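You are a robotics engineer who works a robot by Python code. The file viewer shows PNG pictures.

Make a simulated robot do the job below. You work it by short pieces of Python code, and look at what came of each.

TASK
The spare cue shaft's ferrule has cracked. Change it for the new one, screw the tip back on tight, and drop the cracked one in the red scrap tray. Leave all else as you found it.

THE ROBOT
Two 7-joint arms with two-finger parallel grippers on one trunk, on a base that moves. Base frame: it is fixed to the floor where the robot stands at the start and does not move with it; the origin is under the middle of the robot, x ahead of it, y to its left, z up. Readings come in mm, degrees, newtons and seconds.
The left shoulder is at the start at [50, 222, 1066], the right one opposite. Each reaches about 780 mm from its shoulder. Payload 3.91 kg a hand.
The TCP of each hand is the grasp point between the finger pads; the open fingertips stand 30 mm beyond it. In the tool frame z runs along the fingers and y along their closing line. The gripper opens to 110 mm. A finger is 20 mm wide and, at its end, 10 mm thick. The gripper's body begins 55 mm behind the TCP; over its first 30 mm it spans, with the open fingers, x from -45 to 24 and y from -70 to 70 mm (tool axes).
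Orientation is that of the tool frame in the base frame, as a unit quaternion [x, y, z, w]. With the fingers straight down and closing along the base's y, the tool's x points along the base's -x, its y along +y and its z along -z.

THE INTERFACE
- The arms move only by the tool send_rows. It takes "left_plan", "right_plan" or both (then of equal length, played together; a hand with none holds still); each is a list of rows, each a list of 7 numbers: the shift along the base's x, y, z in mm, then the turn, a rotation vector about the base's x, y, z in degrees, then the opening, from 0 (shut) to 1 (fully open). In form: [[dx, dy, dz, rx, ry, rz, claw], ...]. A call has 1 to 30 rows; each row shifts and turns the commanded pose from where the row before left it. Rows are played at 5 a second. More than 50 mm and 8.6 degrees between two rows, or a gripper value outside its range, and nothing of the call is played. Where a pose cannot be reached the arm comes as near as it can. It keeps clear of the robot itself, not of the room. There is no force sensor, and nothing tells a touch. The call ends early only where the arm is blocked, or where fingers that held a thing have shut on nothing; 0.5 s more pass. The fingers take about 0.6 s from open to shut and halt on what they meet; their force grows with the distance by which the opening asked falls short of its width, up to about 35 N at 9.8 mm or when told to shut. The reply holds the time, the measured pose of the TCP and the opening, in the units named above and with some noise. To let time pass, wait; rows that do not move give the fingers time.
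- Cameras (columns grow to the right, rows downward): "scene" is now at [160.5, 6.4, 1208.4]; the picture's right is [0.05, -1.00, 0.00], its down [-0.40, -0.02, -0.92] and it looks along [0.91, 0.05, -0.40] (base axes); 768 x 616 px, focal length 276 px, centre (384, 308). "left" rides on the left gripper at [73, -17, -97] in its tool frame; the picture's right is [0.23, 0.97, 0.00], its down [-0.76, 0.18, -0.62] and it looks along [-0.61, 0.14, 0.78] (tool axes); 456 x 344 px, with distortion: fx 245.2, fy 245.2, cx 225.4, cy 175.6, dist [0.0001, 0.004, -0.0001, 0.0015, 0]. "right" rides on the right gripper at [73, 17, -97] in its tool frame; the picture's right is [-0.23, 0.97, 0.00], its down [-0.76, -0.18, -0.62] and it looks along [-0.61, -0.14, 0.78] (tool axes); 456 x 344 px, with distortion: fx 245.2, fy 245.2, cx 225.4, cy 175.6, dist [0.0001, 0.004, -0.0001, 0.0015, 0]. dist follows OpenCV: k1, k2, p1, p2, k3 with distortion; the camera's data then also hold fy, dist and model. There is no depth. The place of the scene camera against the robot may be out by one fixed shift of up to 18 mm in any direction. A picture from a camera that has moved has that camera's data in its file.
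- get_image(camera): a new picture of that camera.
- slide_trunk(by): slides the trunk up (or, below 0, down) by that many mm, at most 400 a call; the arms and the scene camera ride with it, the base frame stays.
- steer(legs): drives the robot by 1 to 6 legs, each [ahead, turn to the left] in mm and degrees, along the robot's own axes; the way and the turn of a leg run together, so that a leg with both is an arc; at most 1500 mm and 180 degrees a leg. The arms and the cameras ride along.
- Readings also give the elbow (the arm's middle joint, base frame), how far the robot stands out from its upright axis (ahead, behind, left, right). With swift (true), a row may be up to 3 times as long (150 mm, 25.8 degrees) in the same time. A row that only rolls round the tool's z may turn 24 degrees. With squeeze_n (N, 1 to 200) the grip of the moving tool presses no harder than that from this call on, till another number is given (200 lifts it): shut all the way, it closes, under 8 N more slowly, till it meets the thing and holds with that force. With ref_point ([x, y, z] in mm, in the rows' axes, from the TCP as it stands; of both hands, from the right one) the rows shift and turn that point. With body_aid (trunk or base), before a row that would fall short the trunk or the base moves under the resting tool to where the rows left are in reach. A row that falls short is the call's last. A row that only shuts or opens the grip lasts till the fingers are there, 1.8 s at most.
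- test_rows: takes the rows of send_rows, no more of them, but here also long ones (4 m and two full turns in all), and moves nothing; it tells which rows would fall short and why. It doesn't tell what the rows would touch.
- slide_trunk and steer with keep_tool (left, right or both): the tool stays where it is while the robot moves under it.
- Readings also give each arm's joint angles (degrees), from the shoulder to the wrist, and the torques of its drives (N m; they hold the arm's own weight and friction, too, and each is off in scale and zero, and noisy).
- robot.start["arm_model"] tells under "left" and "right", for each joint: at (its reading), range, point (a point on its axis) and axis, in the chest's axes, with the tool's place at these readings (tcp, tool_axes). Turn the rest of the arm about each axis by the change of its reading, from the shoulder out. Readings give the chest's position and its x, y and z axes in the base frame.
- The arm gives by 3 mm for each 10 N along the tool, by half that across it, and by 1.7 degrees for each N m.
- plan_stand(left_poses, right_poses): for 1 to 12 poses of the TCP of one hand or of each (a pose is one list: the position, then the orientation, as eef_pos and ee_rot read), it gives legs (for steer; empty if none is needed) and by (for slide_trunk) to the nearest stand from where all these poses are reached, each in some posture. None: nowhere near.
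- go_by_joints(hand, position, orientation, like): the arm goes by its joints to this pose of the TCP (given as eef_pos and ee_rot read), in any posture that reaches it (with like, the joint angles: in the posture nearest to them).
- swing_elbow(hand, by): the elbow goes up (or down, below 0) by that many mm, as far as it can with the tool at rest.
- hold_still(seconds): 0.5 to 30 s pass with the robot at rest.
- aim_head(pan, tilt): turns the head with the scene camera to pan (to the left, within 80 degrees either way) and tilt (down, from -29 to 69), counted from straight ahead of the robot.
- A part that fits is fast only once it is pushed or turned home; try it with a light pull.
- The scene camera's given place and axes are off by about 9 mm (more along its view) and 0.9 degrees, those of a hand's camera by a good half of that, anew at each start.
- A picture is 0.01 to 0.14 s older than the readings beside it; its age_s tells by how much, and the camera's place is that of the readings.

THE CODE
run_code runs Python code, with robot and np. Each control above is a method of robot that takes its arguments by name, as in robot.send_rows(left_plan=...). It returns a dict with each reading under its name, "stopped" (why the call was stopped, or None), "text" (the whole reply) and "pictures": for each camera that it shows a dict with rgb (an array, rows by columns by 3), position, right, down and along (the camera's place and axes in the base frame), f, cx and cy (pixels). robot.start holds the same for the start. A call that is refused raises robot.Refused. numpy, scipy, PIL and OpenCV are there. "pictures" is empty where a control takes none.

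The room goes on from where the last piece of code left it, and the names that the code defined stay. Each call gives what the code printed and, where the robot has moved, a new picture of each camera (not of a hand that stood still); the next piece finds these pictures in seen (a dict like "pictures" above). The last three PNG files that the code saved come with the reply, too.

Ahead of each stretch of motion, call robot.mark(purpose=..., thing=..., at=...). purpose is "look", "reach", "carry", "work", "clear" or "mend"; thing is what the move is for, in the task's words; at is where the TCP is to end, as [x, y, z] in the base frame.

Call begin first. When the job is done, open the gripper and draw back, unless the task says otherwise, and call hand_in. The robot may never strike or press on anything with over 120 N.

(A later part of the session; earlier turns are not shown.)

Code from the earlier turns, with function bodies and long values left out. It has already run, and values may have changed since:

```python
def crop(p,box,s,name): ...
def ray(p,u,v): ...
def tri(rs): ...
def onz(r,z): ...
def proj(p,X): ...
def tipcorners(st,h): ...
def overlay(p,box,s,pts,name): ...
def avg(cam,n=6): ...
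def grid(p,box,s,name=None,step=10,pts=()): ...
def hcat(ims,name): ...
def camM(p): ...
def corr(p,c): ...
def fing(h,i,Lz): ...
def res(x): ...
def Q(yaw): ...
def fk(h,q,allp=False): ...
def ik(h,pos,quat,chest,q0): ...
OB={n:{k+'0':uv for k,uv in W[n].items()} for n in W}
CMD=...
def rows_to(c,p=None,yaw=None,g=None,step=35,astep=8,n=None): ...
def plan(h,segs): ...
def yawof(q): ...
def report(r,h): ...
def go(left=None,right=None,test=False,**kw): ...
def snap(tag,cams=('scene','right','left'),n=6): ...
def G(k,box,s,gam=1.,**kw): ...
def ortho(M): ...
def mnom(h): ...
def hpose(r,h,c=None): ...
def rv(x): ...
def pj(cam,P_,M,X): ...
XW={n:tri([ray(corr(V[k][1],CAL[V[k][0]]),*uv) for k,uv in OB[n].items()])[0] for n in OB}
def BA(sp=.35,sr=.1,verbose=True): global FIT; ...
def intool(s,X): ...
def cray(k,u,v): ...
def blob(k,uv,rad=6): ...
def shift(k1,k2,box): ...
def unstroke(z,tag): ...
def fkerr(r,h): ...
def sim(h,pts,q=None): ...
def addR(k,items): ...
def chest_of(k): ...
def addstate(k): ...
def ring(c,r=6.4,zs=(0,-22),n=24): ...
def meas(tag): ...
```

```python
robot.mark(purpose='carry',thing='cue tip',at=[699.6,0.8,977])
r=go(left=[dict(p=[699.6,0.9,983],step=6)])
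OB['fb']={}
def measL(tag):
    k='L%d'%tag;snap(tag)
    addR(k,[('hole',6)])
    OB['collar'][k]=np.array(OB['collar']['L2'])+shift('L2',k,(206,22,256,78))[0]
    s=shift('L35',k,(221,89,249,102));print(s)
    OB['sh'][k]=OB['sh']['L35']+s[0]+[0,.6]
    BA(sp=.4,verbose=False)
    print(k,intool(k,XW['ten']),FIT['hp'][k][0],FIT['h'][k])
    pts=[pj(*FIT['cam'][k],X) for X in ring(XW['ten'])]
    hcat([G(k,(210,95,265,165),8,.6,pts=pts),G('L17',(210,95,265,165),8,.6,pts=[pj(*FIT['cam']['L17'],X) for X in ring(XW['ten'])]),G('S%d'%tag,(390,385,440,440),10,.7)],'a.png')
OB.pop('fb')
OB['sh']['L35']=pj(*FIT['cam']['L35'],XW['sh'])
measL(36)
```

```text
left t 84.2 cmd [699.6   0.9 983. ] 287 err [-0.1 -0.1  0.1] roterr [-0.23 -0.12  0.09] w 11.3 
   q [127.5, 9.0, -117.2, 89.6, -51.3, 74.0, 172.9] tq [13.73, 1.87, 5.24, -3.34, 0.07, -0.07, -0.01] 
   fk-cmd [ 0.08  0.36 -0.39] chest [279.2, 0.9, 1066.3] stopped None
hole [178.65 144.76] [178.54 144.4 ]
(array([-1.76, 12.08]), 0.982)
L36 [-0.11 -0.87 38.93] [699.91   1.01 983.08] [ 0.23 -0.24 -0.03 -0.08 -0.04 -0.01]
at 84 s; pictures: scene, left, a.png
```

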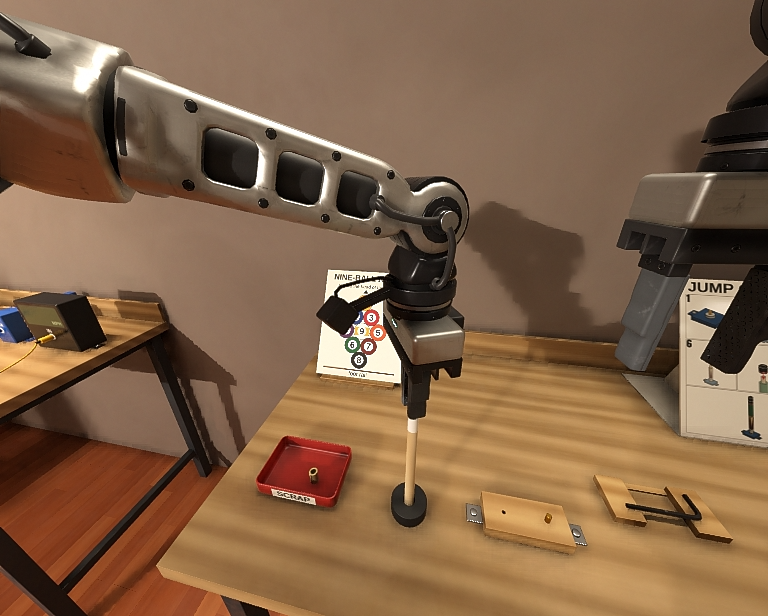

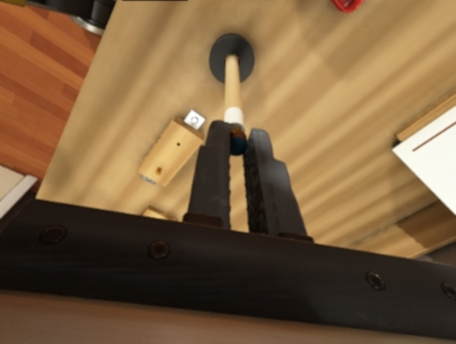

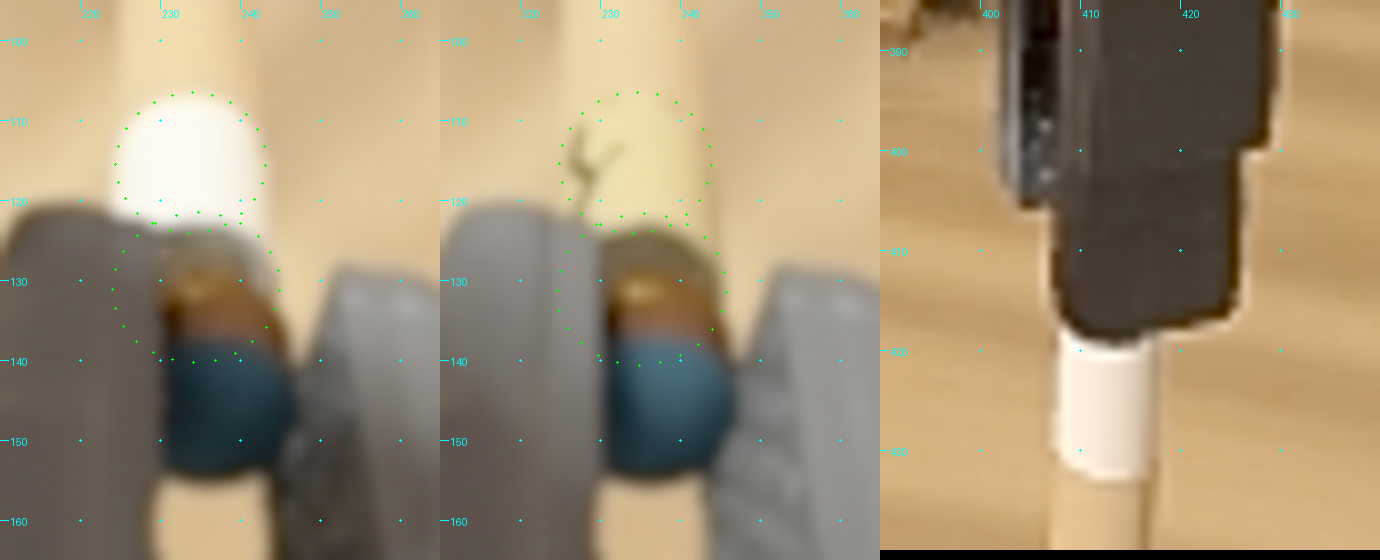

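```python
r=go(left=[dict(p=[699.2,0.35,981.5]),dict(p=[699.2,0.35,979.3],n=2)])
measL(37)
```

```text
left t 85.1 cmd [699.2    0.35 979.3 ] 287 err [ 0.3  -0.35  0.5 ] roterr [-0.14 -0.18  0.09] w 11.3 
   q [127.2, 8.9, -117.4, 89.8, -51.6, 73.4, 173.1] tq [13.03, 1.73, 5.57, -2.7, -0.08, -0.04, 0.04] 
   fk-cmd [ 0.77  0.16 -0.29] chest [279.2, 0.9, 1066.3] stopped None
hole [178.21 145.16] [178.26 145.41]
(array([-1.17, 13.55]), 0.974)
L37 [ 0.51 -0.74 35.27] [699.95   0.4  979.42] [-0.02 -0.1  -0.08 -0.   -0.01 -0.02]
at 85 s; pictures: scene, left, a.png
```

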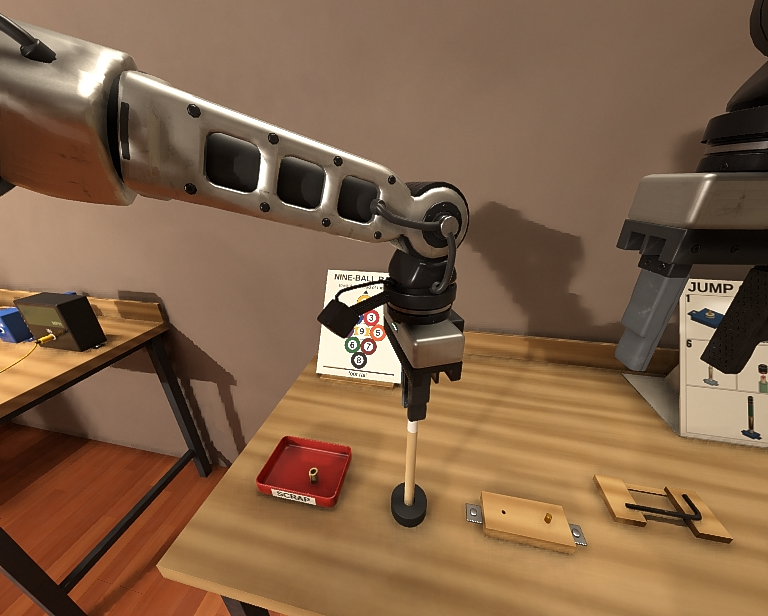

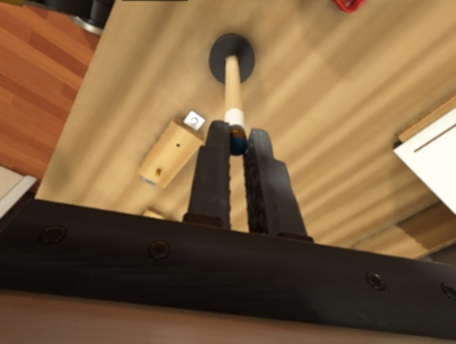

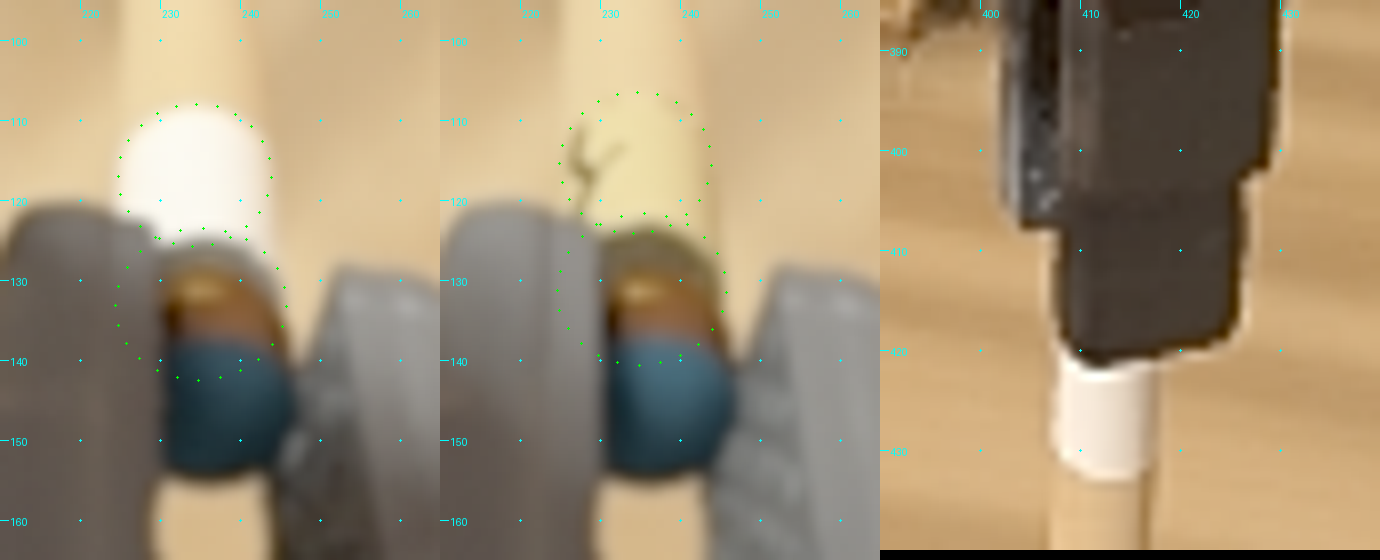

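```python
robot.mark(purpose='work',thing='cue tip',at=[699.3,0.35,977])
r=go(left=[dict(p=[698.8,0.35,978.5]),dict(p=[698.9,0.35,975.5],n=3)])
measL(38)
print('in hand',shift('L37','L38',(231,149,243,160)))
```

```text
left t 86.2 cmd [698.9    0.35 975.5 ] 287 err [ 0.5  -0.05  1.5 ] roterr [-0.07 -0.09 -0.01] w 11.3 
   q [127.6, 8.6, -118.3, 90.0, -50.9, 72.6, 172.8] tq [10.89, 0.8, 4.5, -2.59, -0.06, -0.09, 0.07] 
   fk-cmd [0.63 0.25 1.16] chest [279.1, 0.9, 1066.7] stopped None
hole [178.46 146.12] [178.69 146.43]
(array([-0.46, 15.36]), 0.968)
L38 [ 0.28 -0.23 33.31] [699.49   0.49 977.46] [-0.04 -0.11 -0.1  -0.02  0.01 -0.04]
in hand (array([-0.27, -0.04]), 0.999)
at 86 s; pictures: scene, a.png
```

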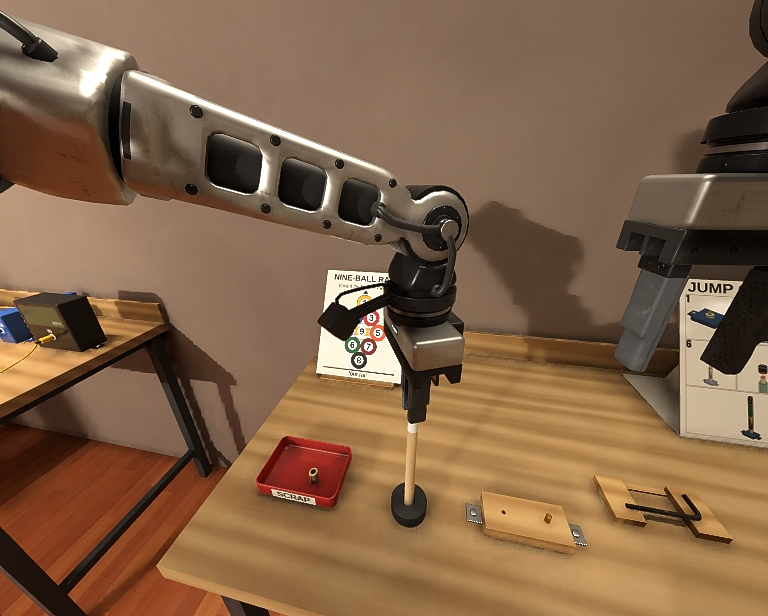

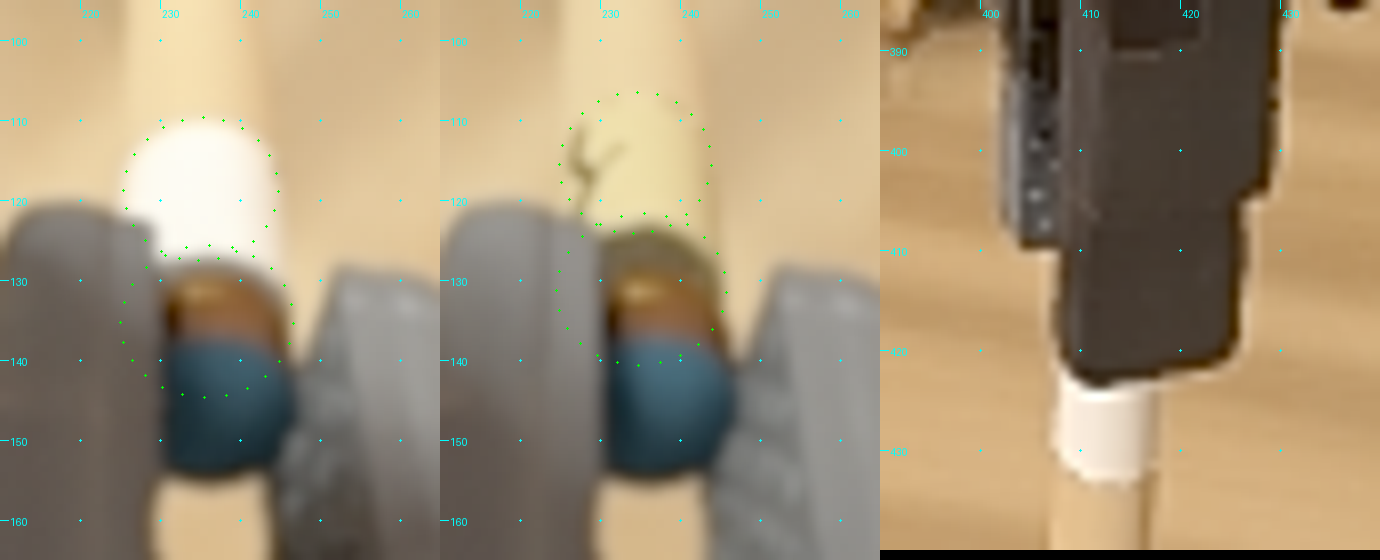

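```python
r=go(left=[dict(p=[699.1,0.35,975.3],yaw=279),dict(yaw=231,astep=12),dict(yaw=123,astep=18),dict(p=[699.2,0.35,975.0],yaw=115),dict(yaw=-55,astep=19),dict(p=[699.2,0.35,979.3],n=2)])
snap(39)
hcat([G('L39',(210,95,265,165),8,.6),G('L16',(210,95,265,165),8,.6),G('S39',(390,385,440,440),10,.7)],'a.png')
```

```text
left t 91.0 cmd [699.2    0.35 979.3 ] -55 err [ 1.5   0.55 -3.9 ] roterr [ 0.05 -0.15 -0.28] w 11.3 
   q [100.6, 13.8, -84.2, 89.9, -79.7, 98.3, -158.0] tq [17.93, 0.81, 9.44, -0.83, 0.07, 0.09, 0.06] 
   fk-cmd [-0.19  0.04 -2.45] chest [279.3, -1.1, 1065.8] stopped None
at 91 s; pictures: scene, left, a.png
```

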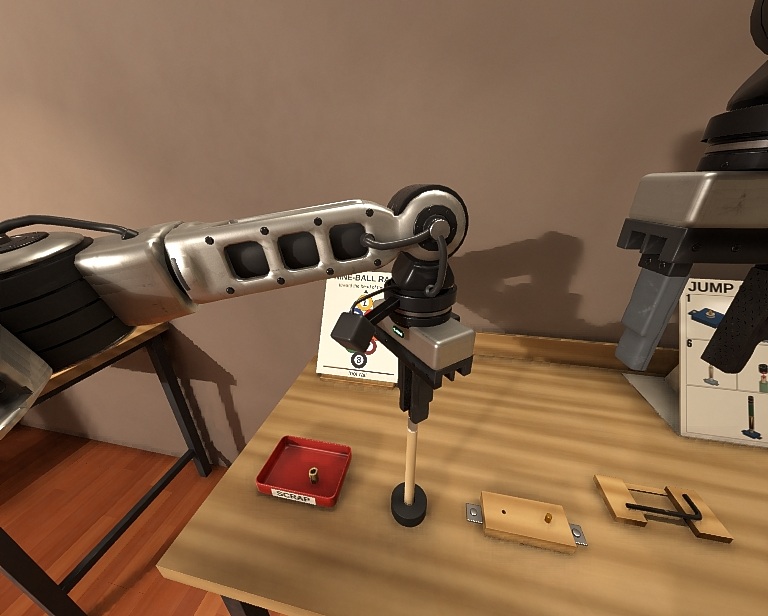

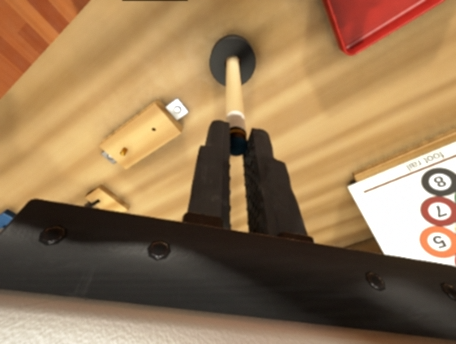

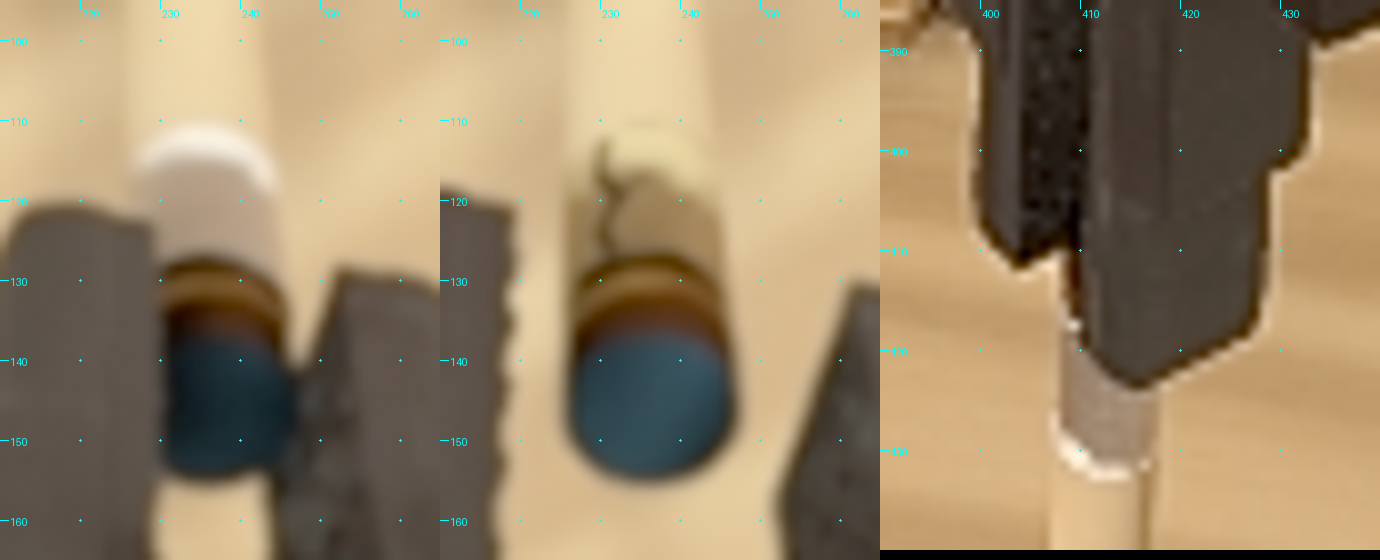

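```python
X0,Y0=699.25,0.35
def rewind(z,tag):
    r=go(left=[dict(p=[X0,Y0,z]),dict(g=.2),dict(yaw=282,astep=23)])
    snap(tag,('left','scene'))
    s=shift('L3','L%d'%tag,(224,142,250,160));print('tip',s)
    assert np.abs(s[0]).max()<2 and not r['stopped']
z=976.3;TURN=342
for tag in(40,42,44):
    rewind(z,tag)
    r=go(left=[dict(g=0),dict(yaw=123,astep=20),dict(p=[X0,Y0,z-.7],yaw=115),dict(yaw=-58,astep=22)])
    snap(tag+1,('left','scene'));z-=.67;TURN+=340
    if r['stopped'] or abs(r['left_joint torques'][6])>.25: break
hcat([G('L%d'%t,(215,100,260,165),6,.6) for t in range(40,tag+2)],'a.png')
print(TURN,z)
```

```text
left t 95.2 cmd [699.25   0.35 976.3 ] 282 err [ 1.55  0.35 -1.3 ] roterr [-0.07 -0.09  0.18] w 22.7 
   q [126.8, 8.8, -117.4, 90.0, -52.0, 73.3, 168.6] tq [14.06, 1.78, 5.56, -3.52, 0.02, -0.05, 0.06] 
   fk-cmd [ 0.02  0.04 -0.73] chest [279.0, -1.0, 1066.2] stopped None
tip (array([0.11, 0.29]), 0.981)
left t 99.9 cmd [699.25   0.35 975.6 ] -58 err [0.05 0.35 0.1 ] roterr [-0.11 -0.2  -0.15] w 11.3 
   q [99.8, 13.9, -83.6, 90.0, -80.6, 98.5, -160.8] tq [14.5, 0.49, 7.14, -0.78, -0.11, 0.09, 0.02] 
   fk-cmd [ 1.01  0.29 -0.78] chest [279.7, -0.2, 1065.7] stopped None
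left t 103.8 cmd [699.25   0.35 975.63] 282 err [-0.15  0.55 -0.13] roterr [-0.07 -0.09  0.09] w 22.3 
   q [125.8, 9.4, -116.1, 90.0, -53.3, 74.1, 169.2] tq [13.53, 1.98, 5.97, -3.1, 0.02, 0.04, 0.03] 
   fk-cmd [0.46 0.13 0.18] chest [279.6, -0.4, 1065.2] stopped None
tip (array([-0.32,  0.68]), 0.984)
left t 108.1 cmd [699.25   0.35 974.93] -58 err [ 0.35 -0.75 -1.73] roterr [ 0.04 -0.16 -0.15] w 11.1 
   q [100.2, 13.8, -84.2, 90.0, -80.2, 98.2, -160.7] tq [14.95, 0.88, 6.78, -0.62, 0.0, -0.11, -0.06] 
   fk-cmd [ 0.36 -0.01 -0.74] chest [278.6, -0.4, 1066.9] stopped None
left t 112.2 cmd [699.25   0.35 974.96] 282 err [ 0.65 -0.05  0.44] roterr [-0.07 -0.09  0.34] w 22.2 
   q [125.6, 9.5, -115.9, 90.0, -53.4, 74.3, 169.5] tq [14.09, 1.96, 5.51, -2.97, 0.05, -0.01, 0.03] 
   fk-cmd [0.1  0.31 0.62] chest [278.4, -0.1, 1065.1] stopped None
tip (array([0.39, 0.19]), 0.983)
left t 116.5 cmd [699.25   0.35 974.26] -58 err [1.55 0.85 0.04] roterr [ 0.    0.   -0.05] w 11.3 
   q [100.2, 13.9, -84.1, 89.9, -80.0, 98.3, -160.7] tq [14.16, -0.16, 7.1, -1.05, 0.05, 0.11, -0.03] 
   fk-cmd [0.44 0.6  0.6 ] chest [278.4, -0.1, 1065.3] stopped None
1362 974.2900000000001
at 116 s; pictures: scene, a.png
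```

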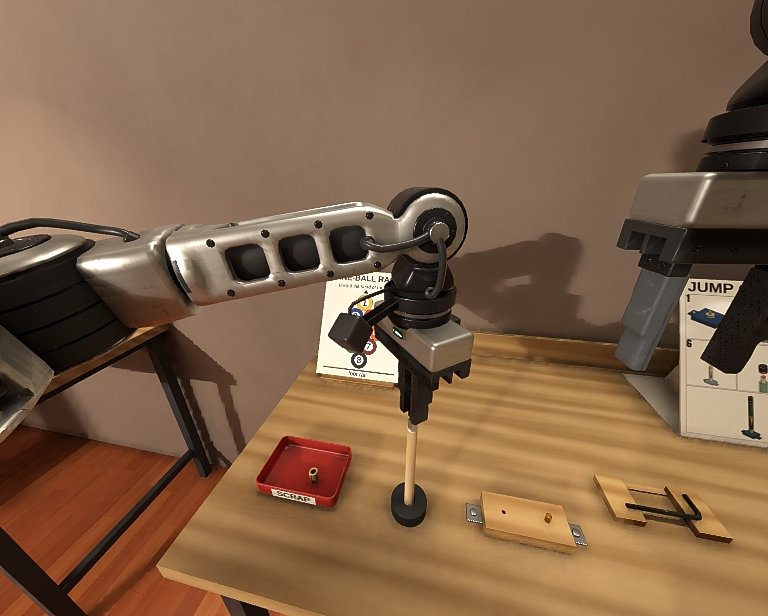

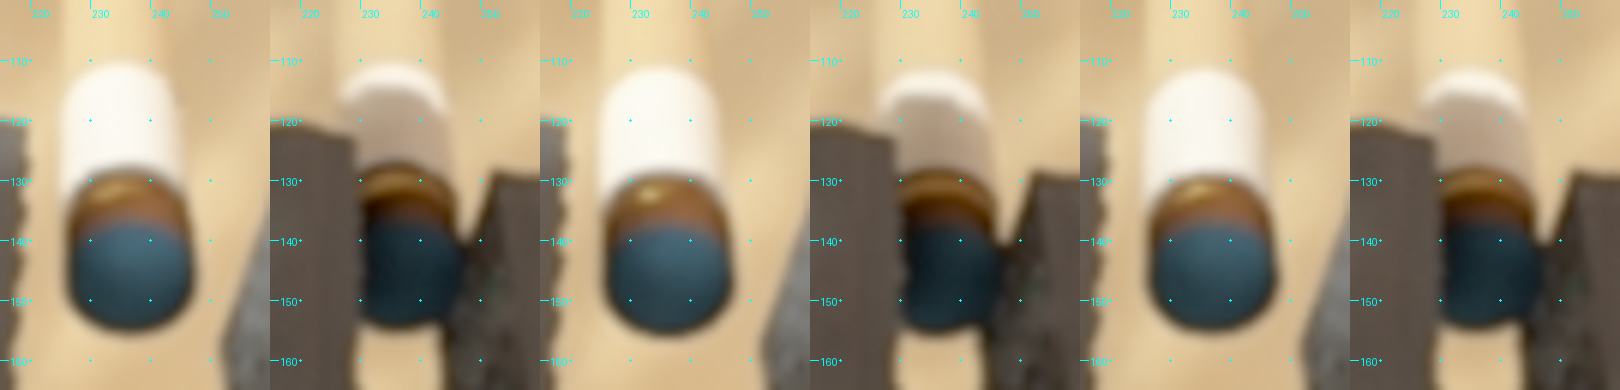

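```python
rewind(974.4,46)
r=go(left=[dict(g=0),dict(yaw=123,astep=20),dict(p=[X0,Y0,973.8],yaw=115),dict(yaw=10,astep=21)])
if abs(r['left_joint torques'][6])<.2:
    r=go(left=[dict(yaw=-58,astep=14)])
snap(47)
hcat([G(k,(215,100,260,165),8,.6) for k in('L46','L47','L4')],'a.png')
```

```text
left t 120.4 cmd [699.25   0.35 974.4 ] 282 err [ 0.85 -0.55 -0.7 ] roterr [-0.14 -0.18  0.18] w 22.2 
   q [124.3, 10.1, -114.4, 90.2, -55.3, 75.1, 170.4] tq [14.25, 2.19, 6.32, -2.69, 0.07, 0.0, 0.07] 
   fk-cmd [ 0.61  0.37 -0.16] chest [278.4, -0.1, 1065.3] stopped None
tip (array([-0.24,  0.58]), 0.985)
left t 124.1 cmd [699.25   0.35 973.8 ] 10 err [ 0.85 -0.75 -0.3 ] roterr [ 0.    0.   -0.13] w 11.5 
   q [102.4, 13.9, -87.2, 90.0, -78.0, 95.9, -93.1] tq [14.16, 0.58, 7.4, -1.51, -0.02, 0.09, -0.02] 
   fk-cmd [-0.09 -0.21 -1.04] chest [279.6, 0.5, 1067.4] stopped None
left t 125.5 cmd [699.25   0.35 973.8 ] -58 err [ 0.85 -0.65 -0.4 ] roterr [ 0.04 -0.16 -0.15] w 11.5 
   q [99.0, 13.8, -82.9, 90.1, -81.3, 99.1, -160.5] tq [14.49, -0.11, 7.34, -0.7, -0.01, 0.02, -0.08] 
   fk-cmd [ 0.55  0.23 -0.62] chest [279.6, 0.5, 1067.4] stopped None
at 125 s; pictures: scene, a.png
```

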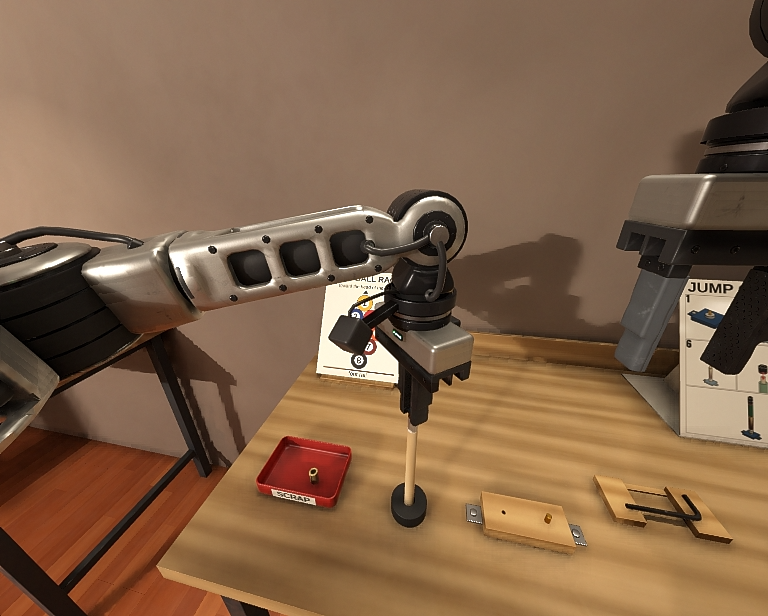

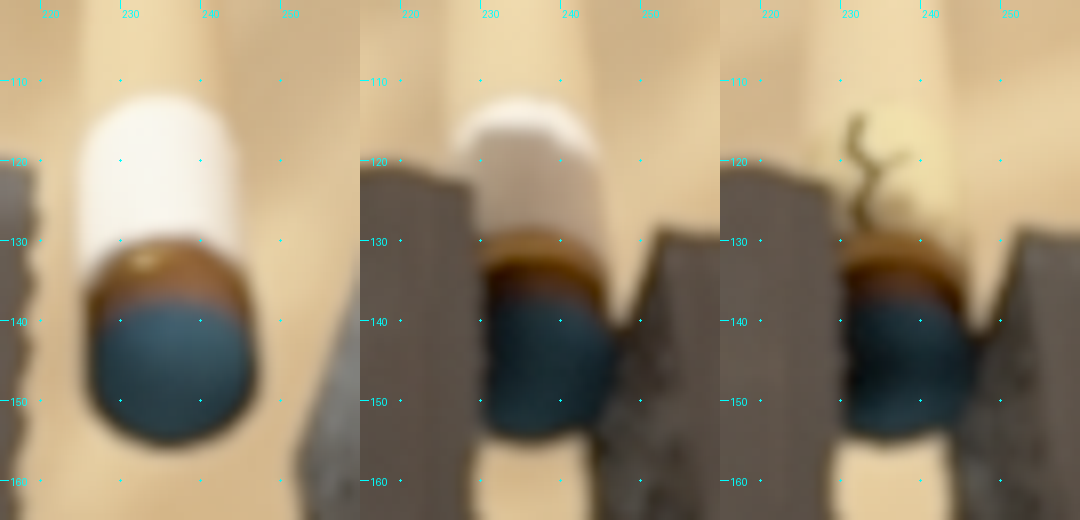

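```python
rewind(973.8,48)
r=go(left=[dict(g=0),dict(yaw=242,astep=14)])
while r['left_joint torques'][6]>-.18 and CMD['left']['yaw']>-30 and not r['stopped']:
    r=go(left=[dict(yaw=CMD['left']['yaw']-30,astep=15)])
snap(49)
hcat([G(k,(215,100,260,165),8,.6) for k in('L48','L49','L4')],'a.png')
```

```text
left t 129.2 cmd [699.25   0.35 973.8 ] 282 err [ 0.95 -1.05  0.2 ] roterr [-0.07 -0.09  0.18] w 22.2 
   q [123.7, 10.2, -113.7, 89.9, -55.7, 75.8, 170.5] tq [13.7, 1.69, 5.97, -2.98, 0.05, 0.05, -0.04] 
   fk-cmd [ 0.6  -0.04  0.63] chest [278.8, 0.7, 1065.6] stopped None
tip (array([ 0.21, -0.92]), 0.984)
left t 130.7 cmd [699.25   0.35 973.8 ] 242 err [ 0.95 -0.85  0.2 ] roterr [-0.16  0.04 -0.25] w 11.1 
   q [119.1, 11.9, -107.8, 89.8, -61.0, 80.1, 132.7] tq [13.67, 2.08, 6.71, -2.6, -0.15, 0.06, 0.01] 
   fk-cmd [ 0.72 -0.17  0.97] chest [278.9, 0.7, 1065.6] stopped None
left t 131.5 cmd [699.25   0.35 973.8 ] 212 err [ 0.85 -0.85  0.2 ] roterr [-0.03  0.11 -0.2 ] w 11.1 
   q [116.5, 12.6, -104.8, 89.9, -63.8, 82.3, 104.0] tq [13.37, 1.73, 6.87, -1.89, -0.13, 0.02, -0.01] 
   fk-cmd [ 0.56  0.07 -0.71] chest [279.0, -0.1, 1067.0] stopped None
left t 132.3 cmd [699.25   0.35 973.8 ] 182 err [ 0.65 -0.85  0.1 ] roterr [-0.12  0.11 -0.05] w 11.1 
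   q [113.5, 13.3, -101.0, 89.9, -66.9, 85.1, 75.5] tq [13.01, 1.18, 6.26, -1.77, -0.08, -0.06, -0.08] 
   fk-cmd [ 0.49 -0.02 -0.52] chest [278.8, -0.0, 1067.1] stopped None
left t 133.2 cmd [699.25   0.35 973.8 ] 152 err [ 0.65 -0.55  0.1 ] roterr [-0.22  0.06 -0.02] w 11.4 
   q [110.8, 13.8, -97.6, 90.0, -69.7, 87.6, 46.6] tq [13.37, -0.1, 6.05, -1.34, -0.04, -0.04, -0.13] 
   fk-cmd [ 0.48  0.11 -0.5 ] chest [278.8, -0.0, 1067.0] stopped None
left t 134.0 cmd [699.25   0.35 973.8 ] 122 err [ 0.75 -0.55  0.  ] roterr [-0.16 -0.04  0.1 ] w 11.4 
   q [108.3, 14.1, -94.5, 90.0, -72.2, 89.9, 17.5] tq [14.19, 1.2, 6.89, -1.18, -0.01, -0.09, -0.03] 
   fk-cmd [ 0.81  0.18 -0.54] chest [279.0, -0.1, 1067.0] stopped None
left t 134.7 cmd [699.25   0.35 973.8 ] 92 err [ 0.85 -0.35  0.  ] roterr [-0.16 -0.    0.59] w 11.9 
   q [107.3, 14.1, -93.0, 89.9, -73.0, 91.2, -11.9] tq [12.91, -0.43, 6.56, -0.62, 0.07, -0.06, -0.26] 
   fk-cmd [-0.01 -0.02  0.83] chest [279.5, -0.4, 1063.7] stopped None
at 135 s; pictures: scene, left, a.png
```

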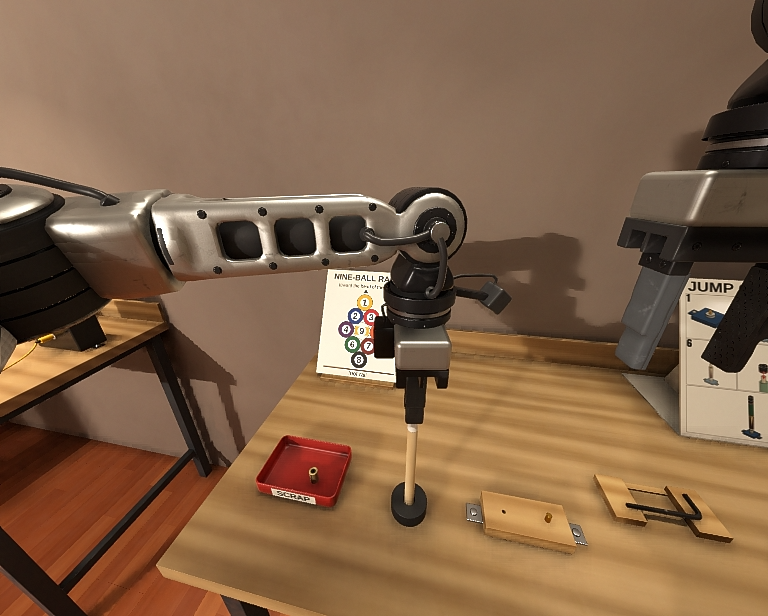

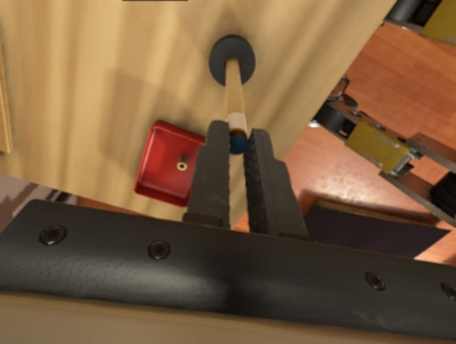

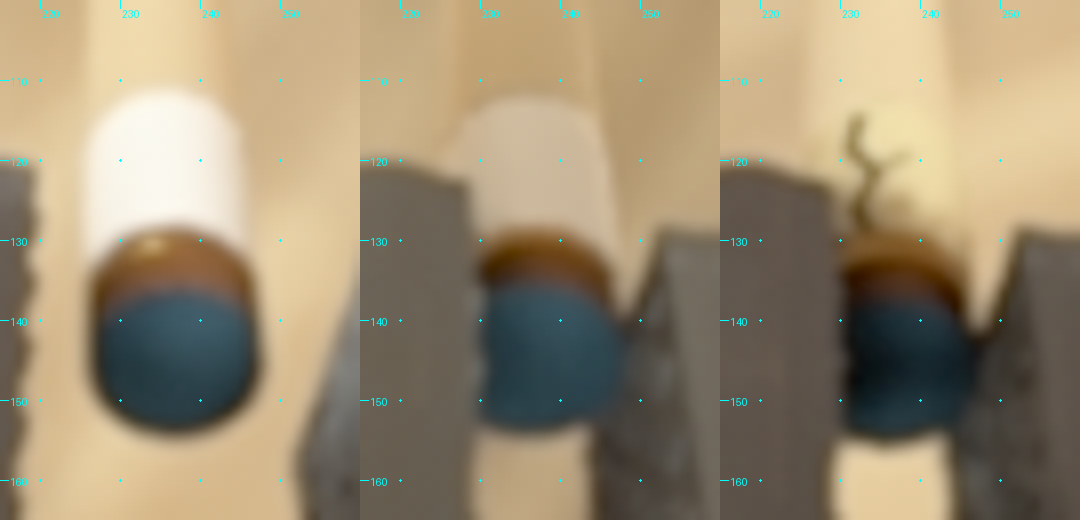

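```python
r=go(left=[dict(yaw=77,astep=5)])
if r['left_joint torques'][6]>-.45:
    r=go(left=[dict(yaw=62,astep=5)])
snap(50)
hcat([G(k,(215,100,260,165),8,.6) for k in('L49','L50','L4')]+[G('S50',(390,385,440,440),10,.7)],'a.png')
```

```text
left t 135.7 cmd [699.25   0.35 973.8 ] 77 err [ 0.95 -0.45  0.  ] roterr [-0.32  0.04  0.66] w 12.2 
   q [106.2, 14.1, -91.6, 89.9, -74.1, 92.3, -26.5] tq [12.94, 0.71, 6.62, -0.93, 0.02, 0.06, -0.23] 
   fk-cmd [-0.11 -0.18  0.93] chest [279.5, -0.4, 1063.7] stopped None
left t 136.6 cmd [699.25   0.35 973.8 ] 62 err [ 1.05 -0.65  0.  ] roterr [0.04 0.16 0.26] w 12.0 
   q [105.2, 14.1, -90.3, 89.7, -75.1, 93.4, -41.6] tq [14.16, 0.5, 7.51, -1.12, 0.0, 0.01, -0.18] 
   fk-cmd [0.73 0.17 1.45] chest [279.6, -0.4, 1063.7] stopped None
at 137 s; pictures: scene, left, a.png
```

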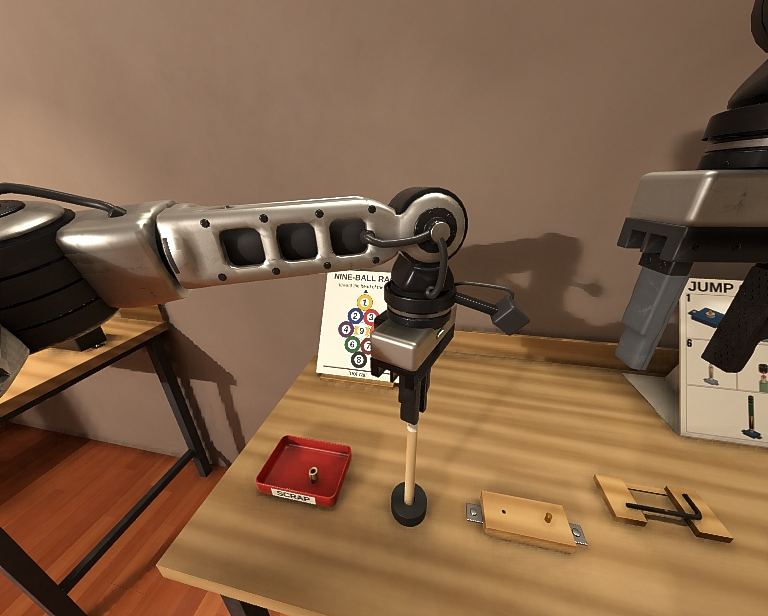

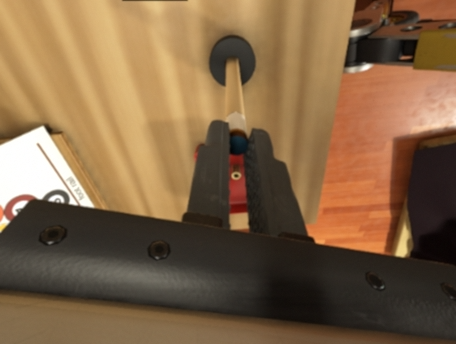

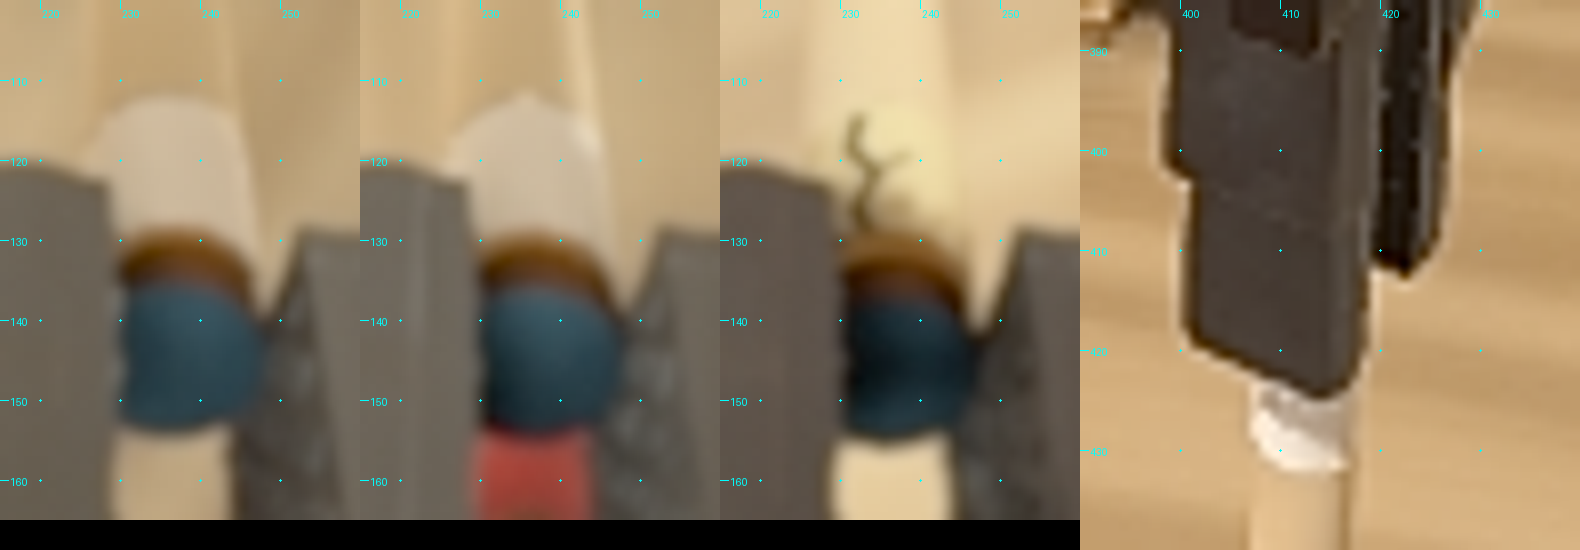

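```python
robot.mark(purpose='clear',thing='cue tip',at=[699.25,0.35,1015])
r=go(left=[dict(g=.3)])
snap(51,('left',))
r=go(left=[dict(p=[X0,Y0,1015],g=.5,step=22)])
snap(52)
hcat([G('L51',(215,100,260,165),8,.6),G('L3',(215,100,260,165),8,.6),G('L52',(212,70,257,135),8,.6),G('L2',(212,70,257,135),8,.6)],'a.png')
hcat([G('S52',(398,398,428,440),16,.7),G('S2',(398,398,428,440),16,.7)],'b.png')
hcat([G('R52',(385,70,435,115),12,.7),G('R1',(385,70,435,115),12,.7)],'c.png')
print('tip vs start',shift('S2','S52',(406,403,421,417)),'collar',shift('S2','S52',(388,480,430,530)))
```

```text
left t 137.2 cmd [699.25   0.35 973.8 ] 62 err [ 1.05 -0.75  0.  ] roterr [0.04 0.16 0.26] w 32.9 
   q [105.2, 14.0, -90.3, 89.7, -75.1, 93.4, -41.6] tq [14.65, 0.88, 7.26, -0.88, 0.02, -0.08, -0.04] 
   fk-cmd [ 0.36 -0.41  1.35] chest [279.6, -0.4, 1063.7] stopped None
left t 138.1 cmd [ 699.25    0.35 1015.  ] 62 err [-0.25  0.05 -0.5 ] roterr [0.04 0.16 0.26] w 54.8 
   q [108.7, 13.3, -87.5, 86.5, -71.9, 97.7, -42.8] tq [14.22, 0.39, 6.99, -1.5, -0.03, -0.07, 0.02] 
   fk-cmd [0.38 0.52 0.78] chest [279.6, -0.4, 1063.7] stopped None
tip vs start (array([-0.11,  0.09]), 0.772) collar (array([-0.17, -0.34]), 0.997)
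at 138 s; pictures: scene, left, a.png, b.png, c.png
```

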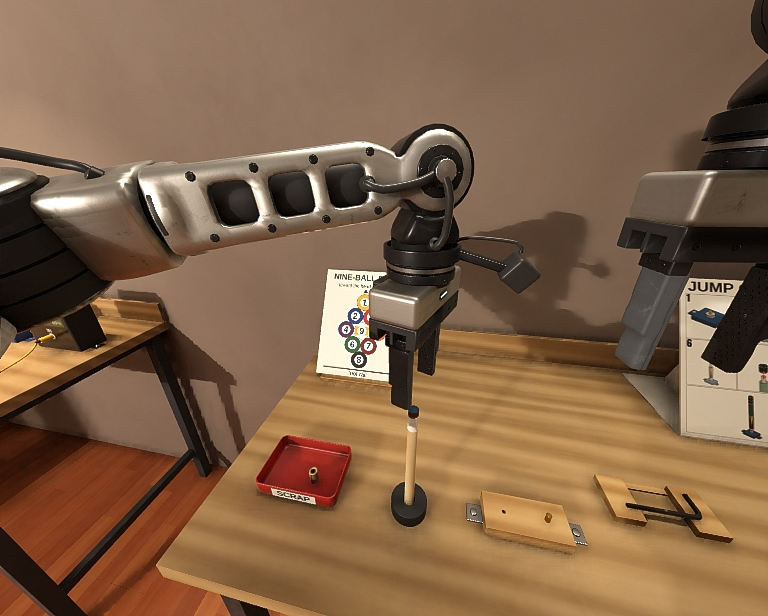

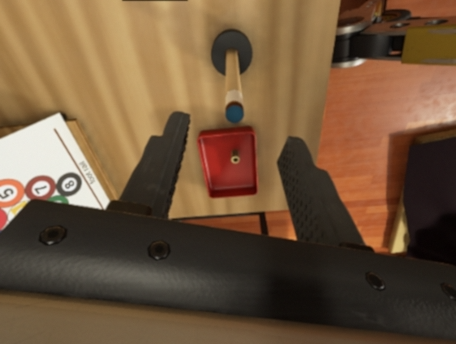

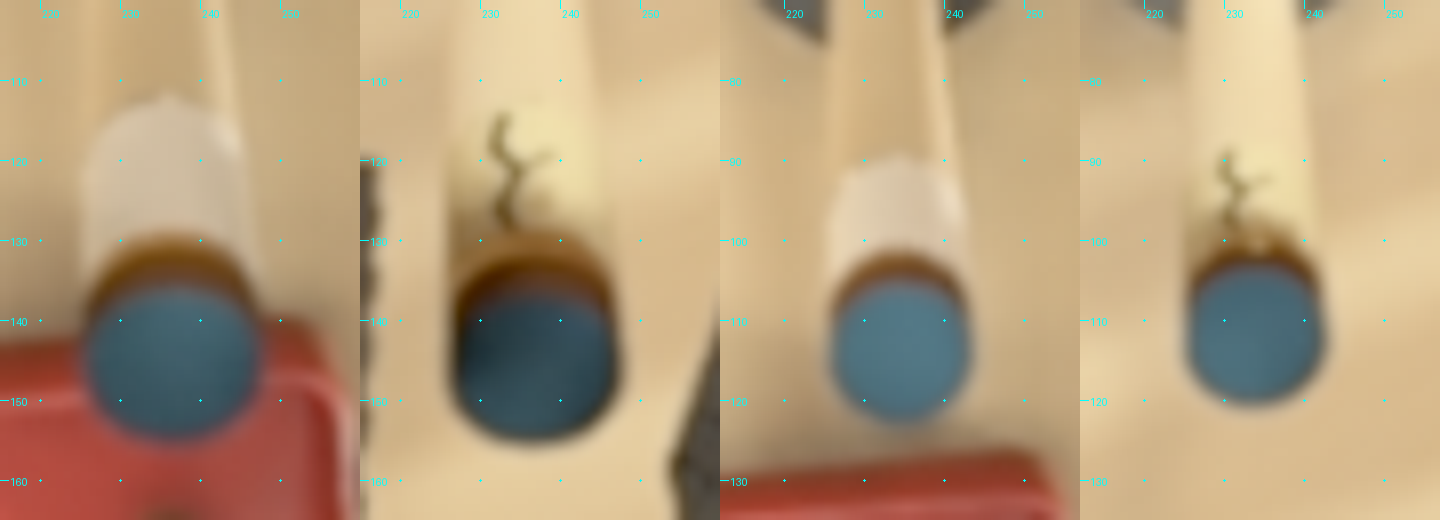

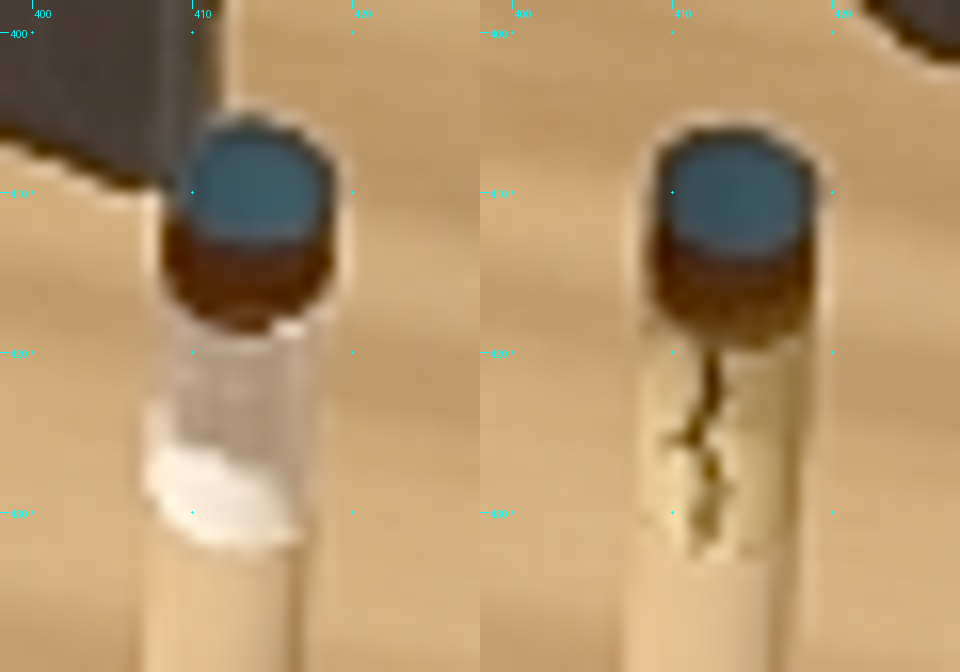

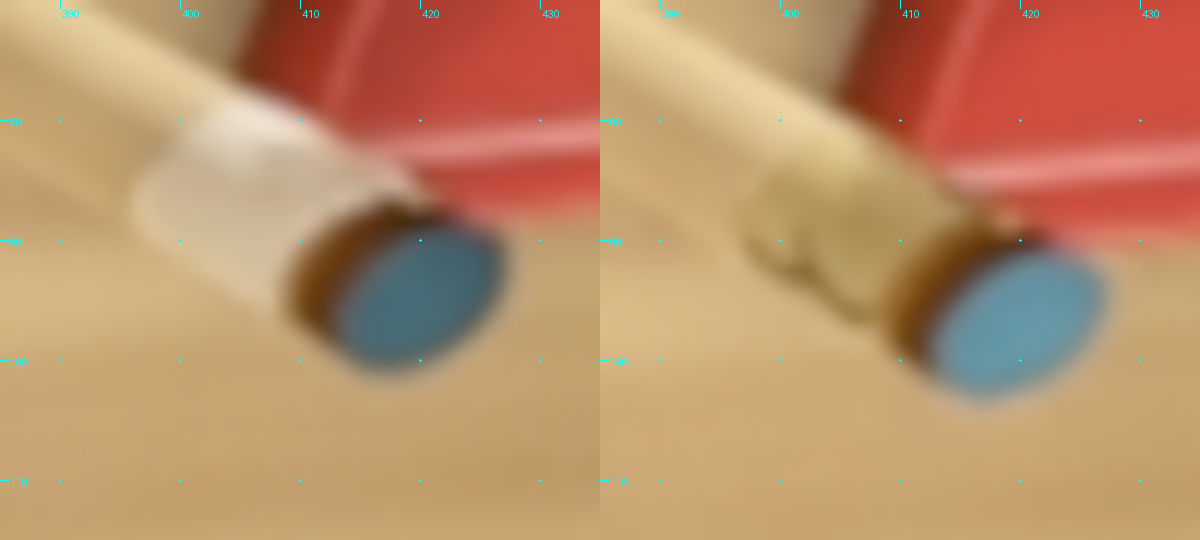

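```python
robot.mark(purpose='clear',thing='spare cue shaft',at=[640,170,1110])
r=go(left=[dict(p=[640,170,1110],yaw=20,g=1,n=6)],right=[dict(g=1,n=6)])
snap(53,('scene',))
hcat([G('S53',(230,260,740,570),2)],'a.png');hcat([G('S1',(230,260,740,570),2)],'b.png')
```

```text
left t 139.8 cmd [ 640.  170. 1110.] 20 err [0.1 0.4 0.7] roterr [-0.11 -0.02  0.15] w 109.8 
   q [127.2, 43.5, -90.2, 104.1, -56.7, 106.9, -94.1] tq [11.17, -2.53, 6.01, -2.34, 0.07, 0.06, 0.02] 
   fk-cmd [-0.45  0.5  -0.03] chest [279.0, -1.0, 1066.9] stopped None
right t 139.8 cmd [ 634.5 -191.  1100.5] 0.0 err [ 0.7 -1.  -0.9] roterr [ 0.23 -0.11 -0.11] w 110.1 
   q [126.5, 47.8, -90.5, 107.1, -57.8, 107.0, -115.7] tq [12.62, -2.97, 6.53, -3.29, 0.07, -0.02, -0.01] 
   fk-cmd [ 1.24 -0.6  -1.15] chest [279.0, -1.0, 1066.9] stopped None
at 140 s; pictures: scene, right, left, a.png, b.png
```

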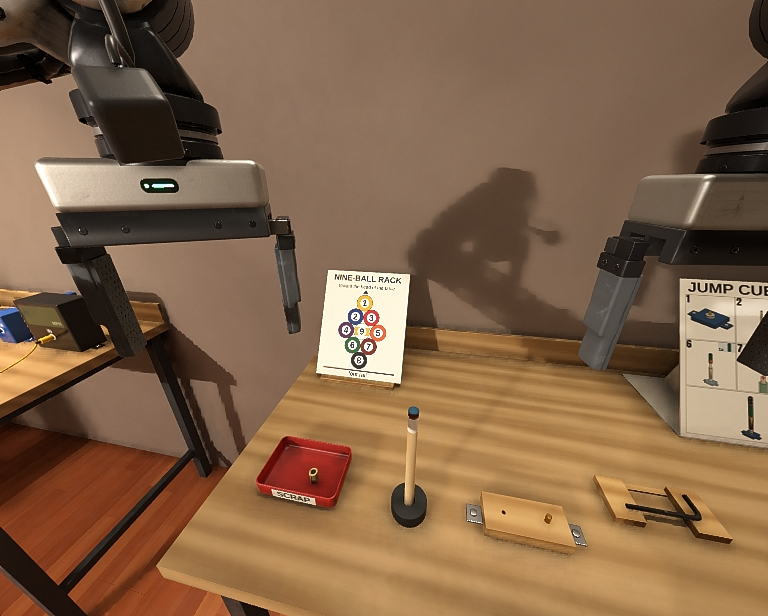

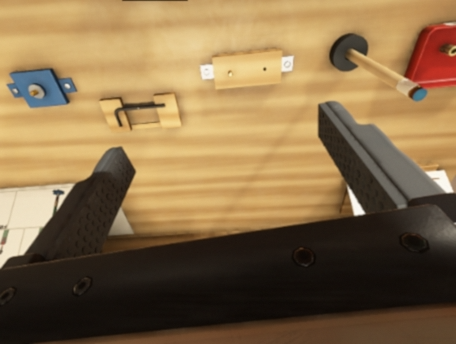

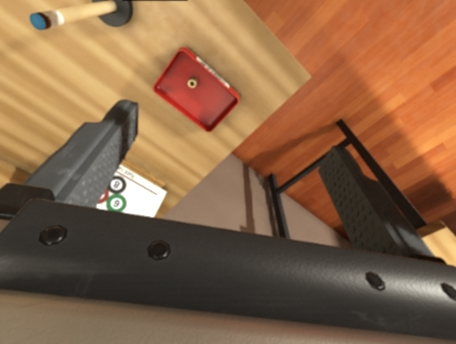

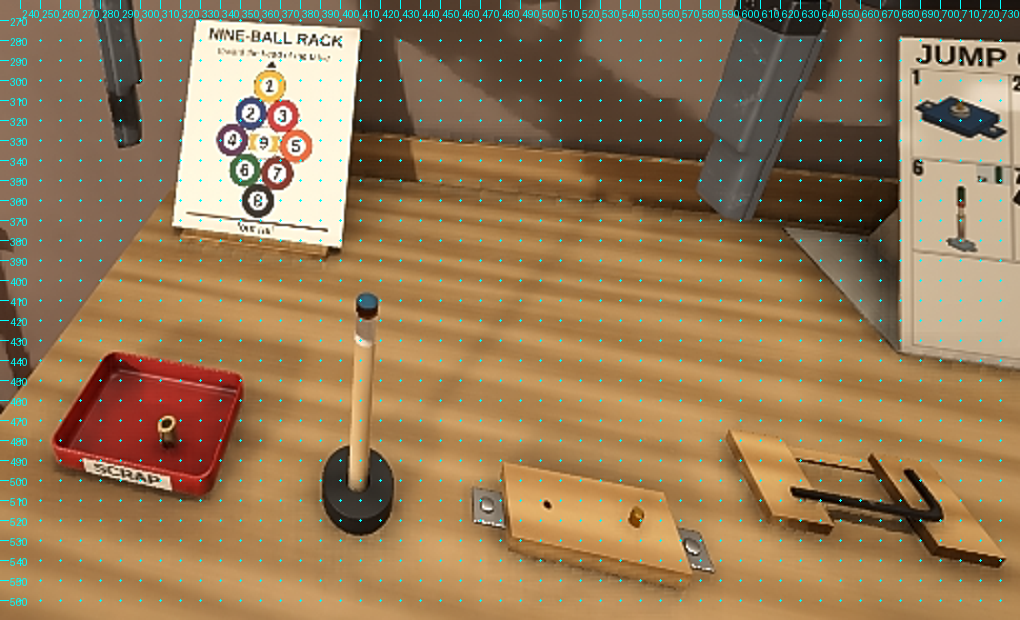

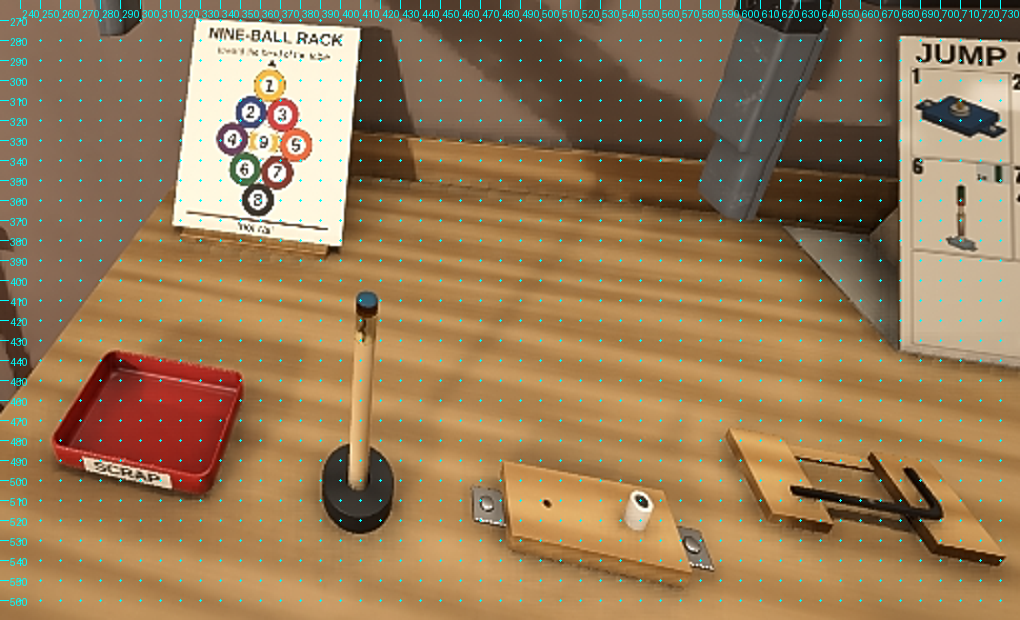

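Request:
hand_in()

```text
Handed in.
```

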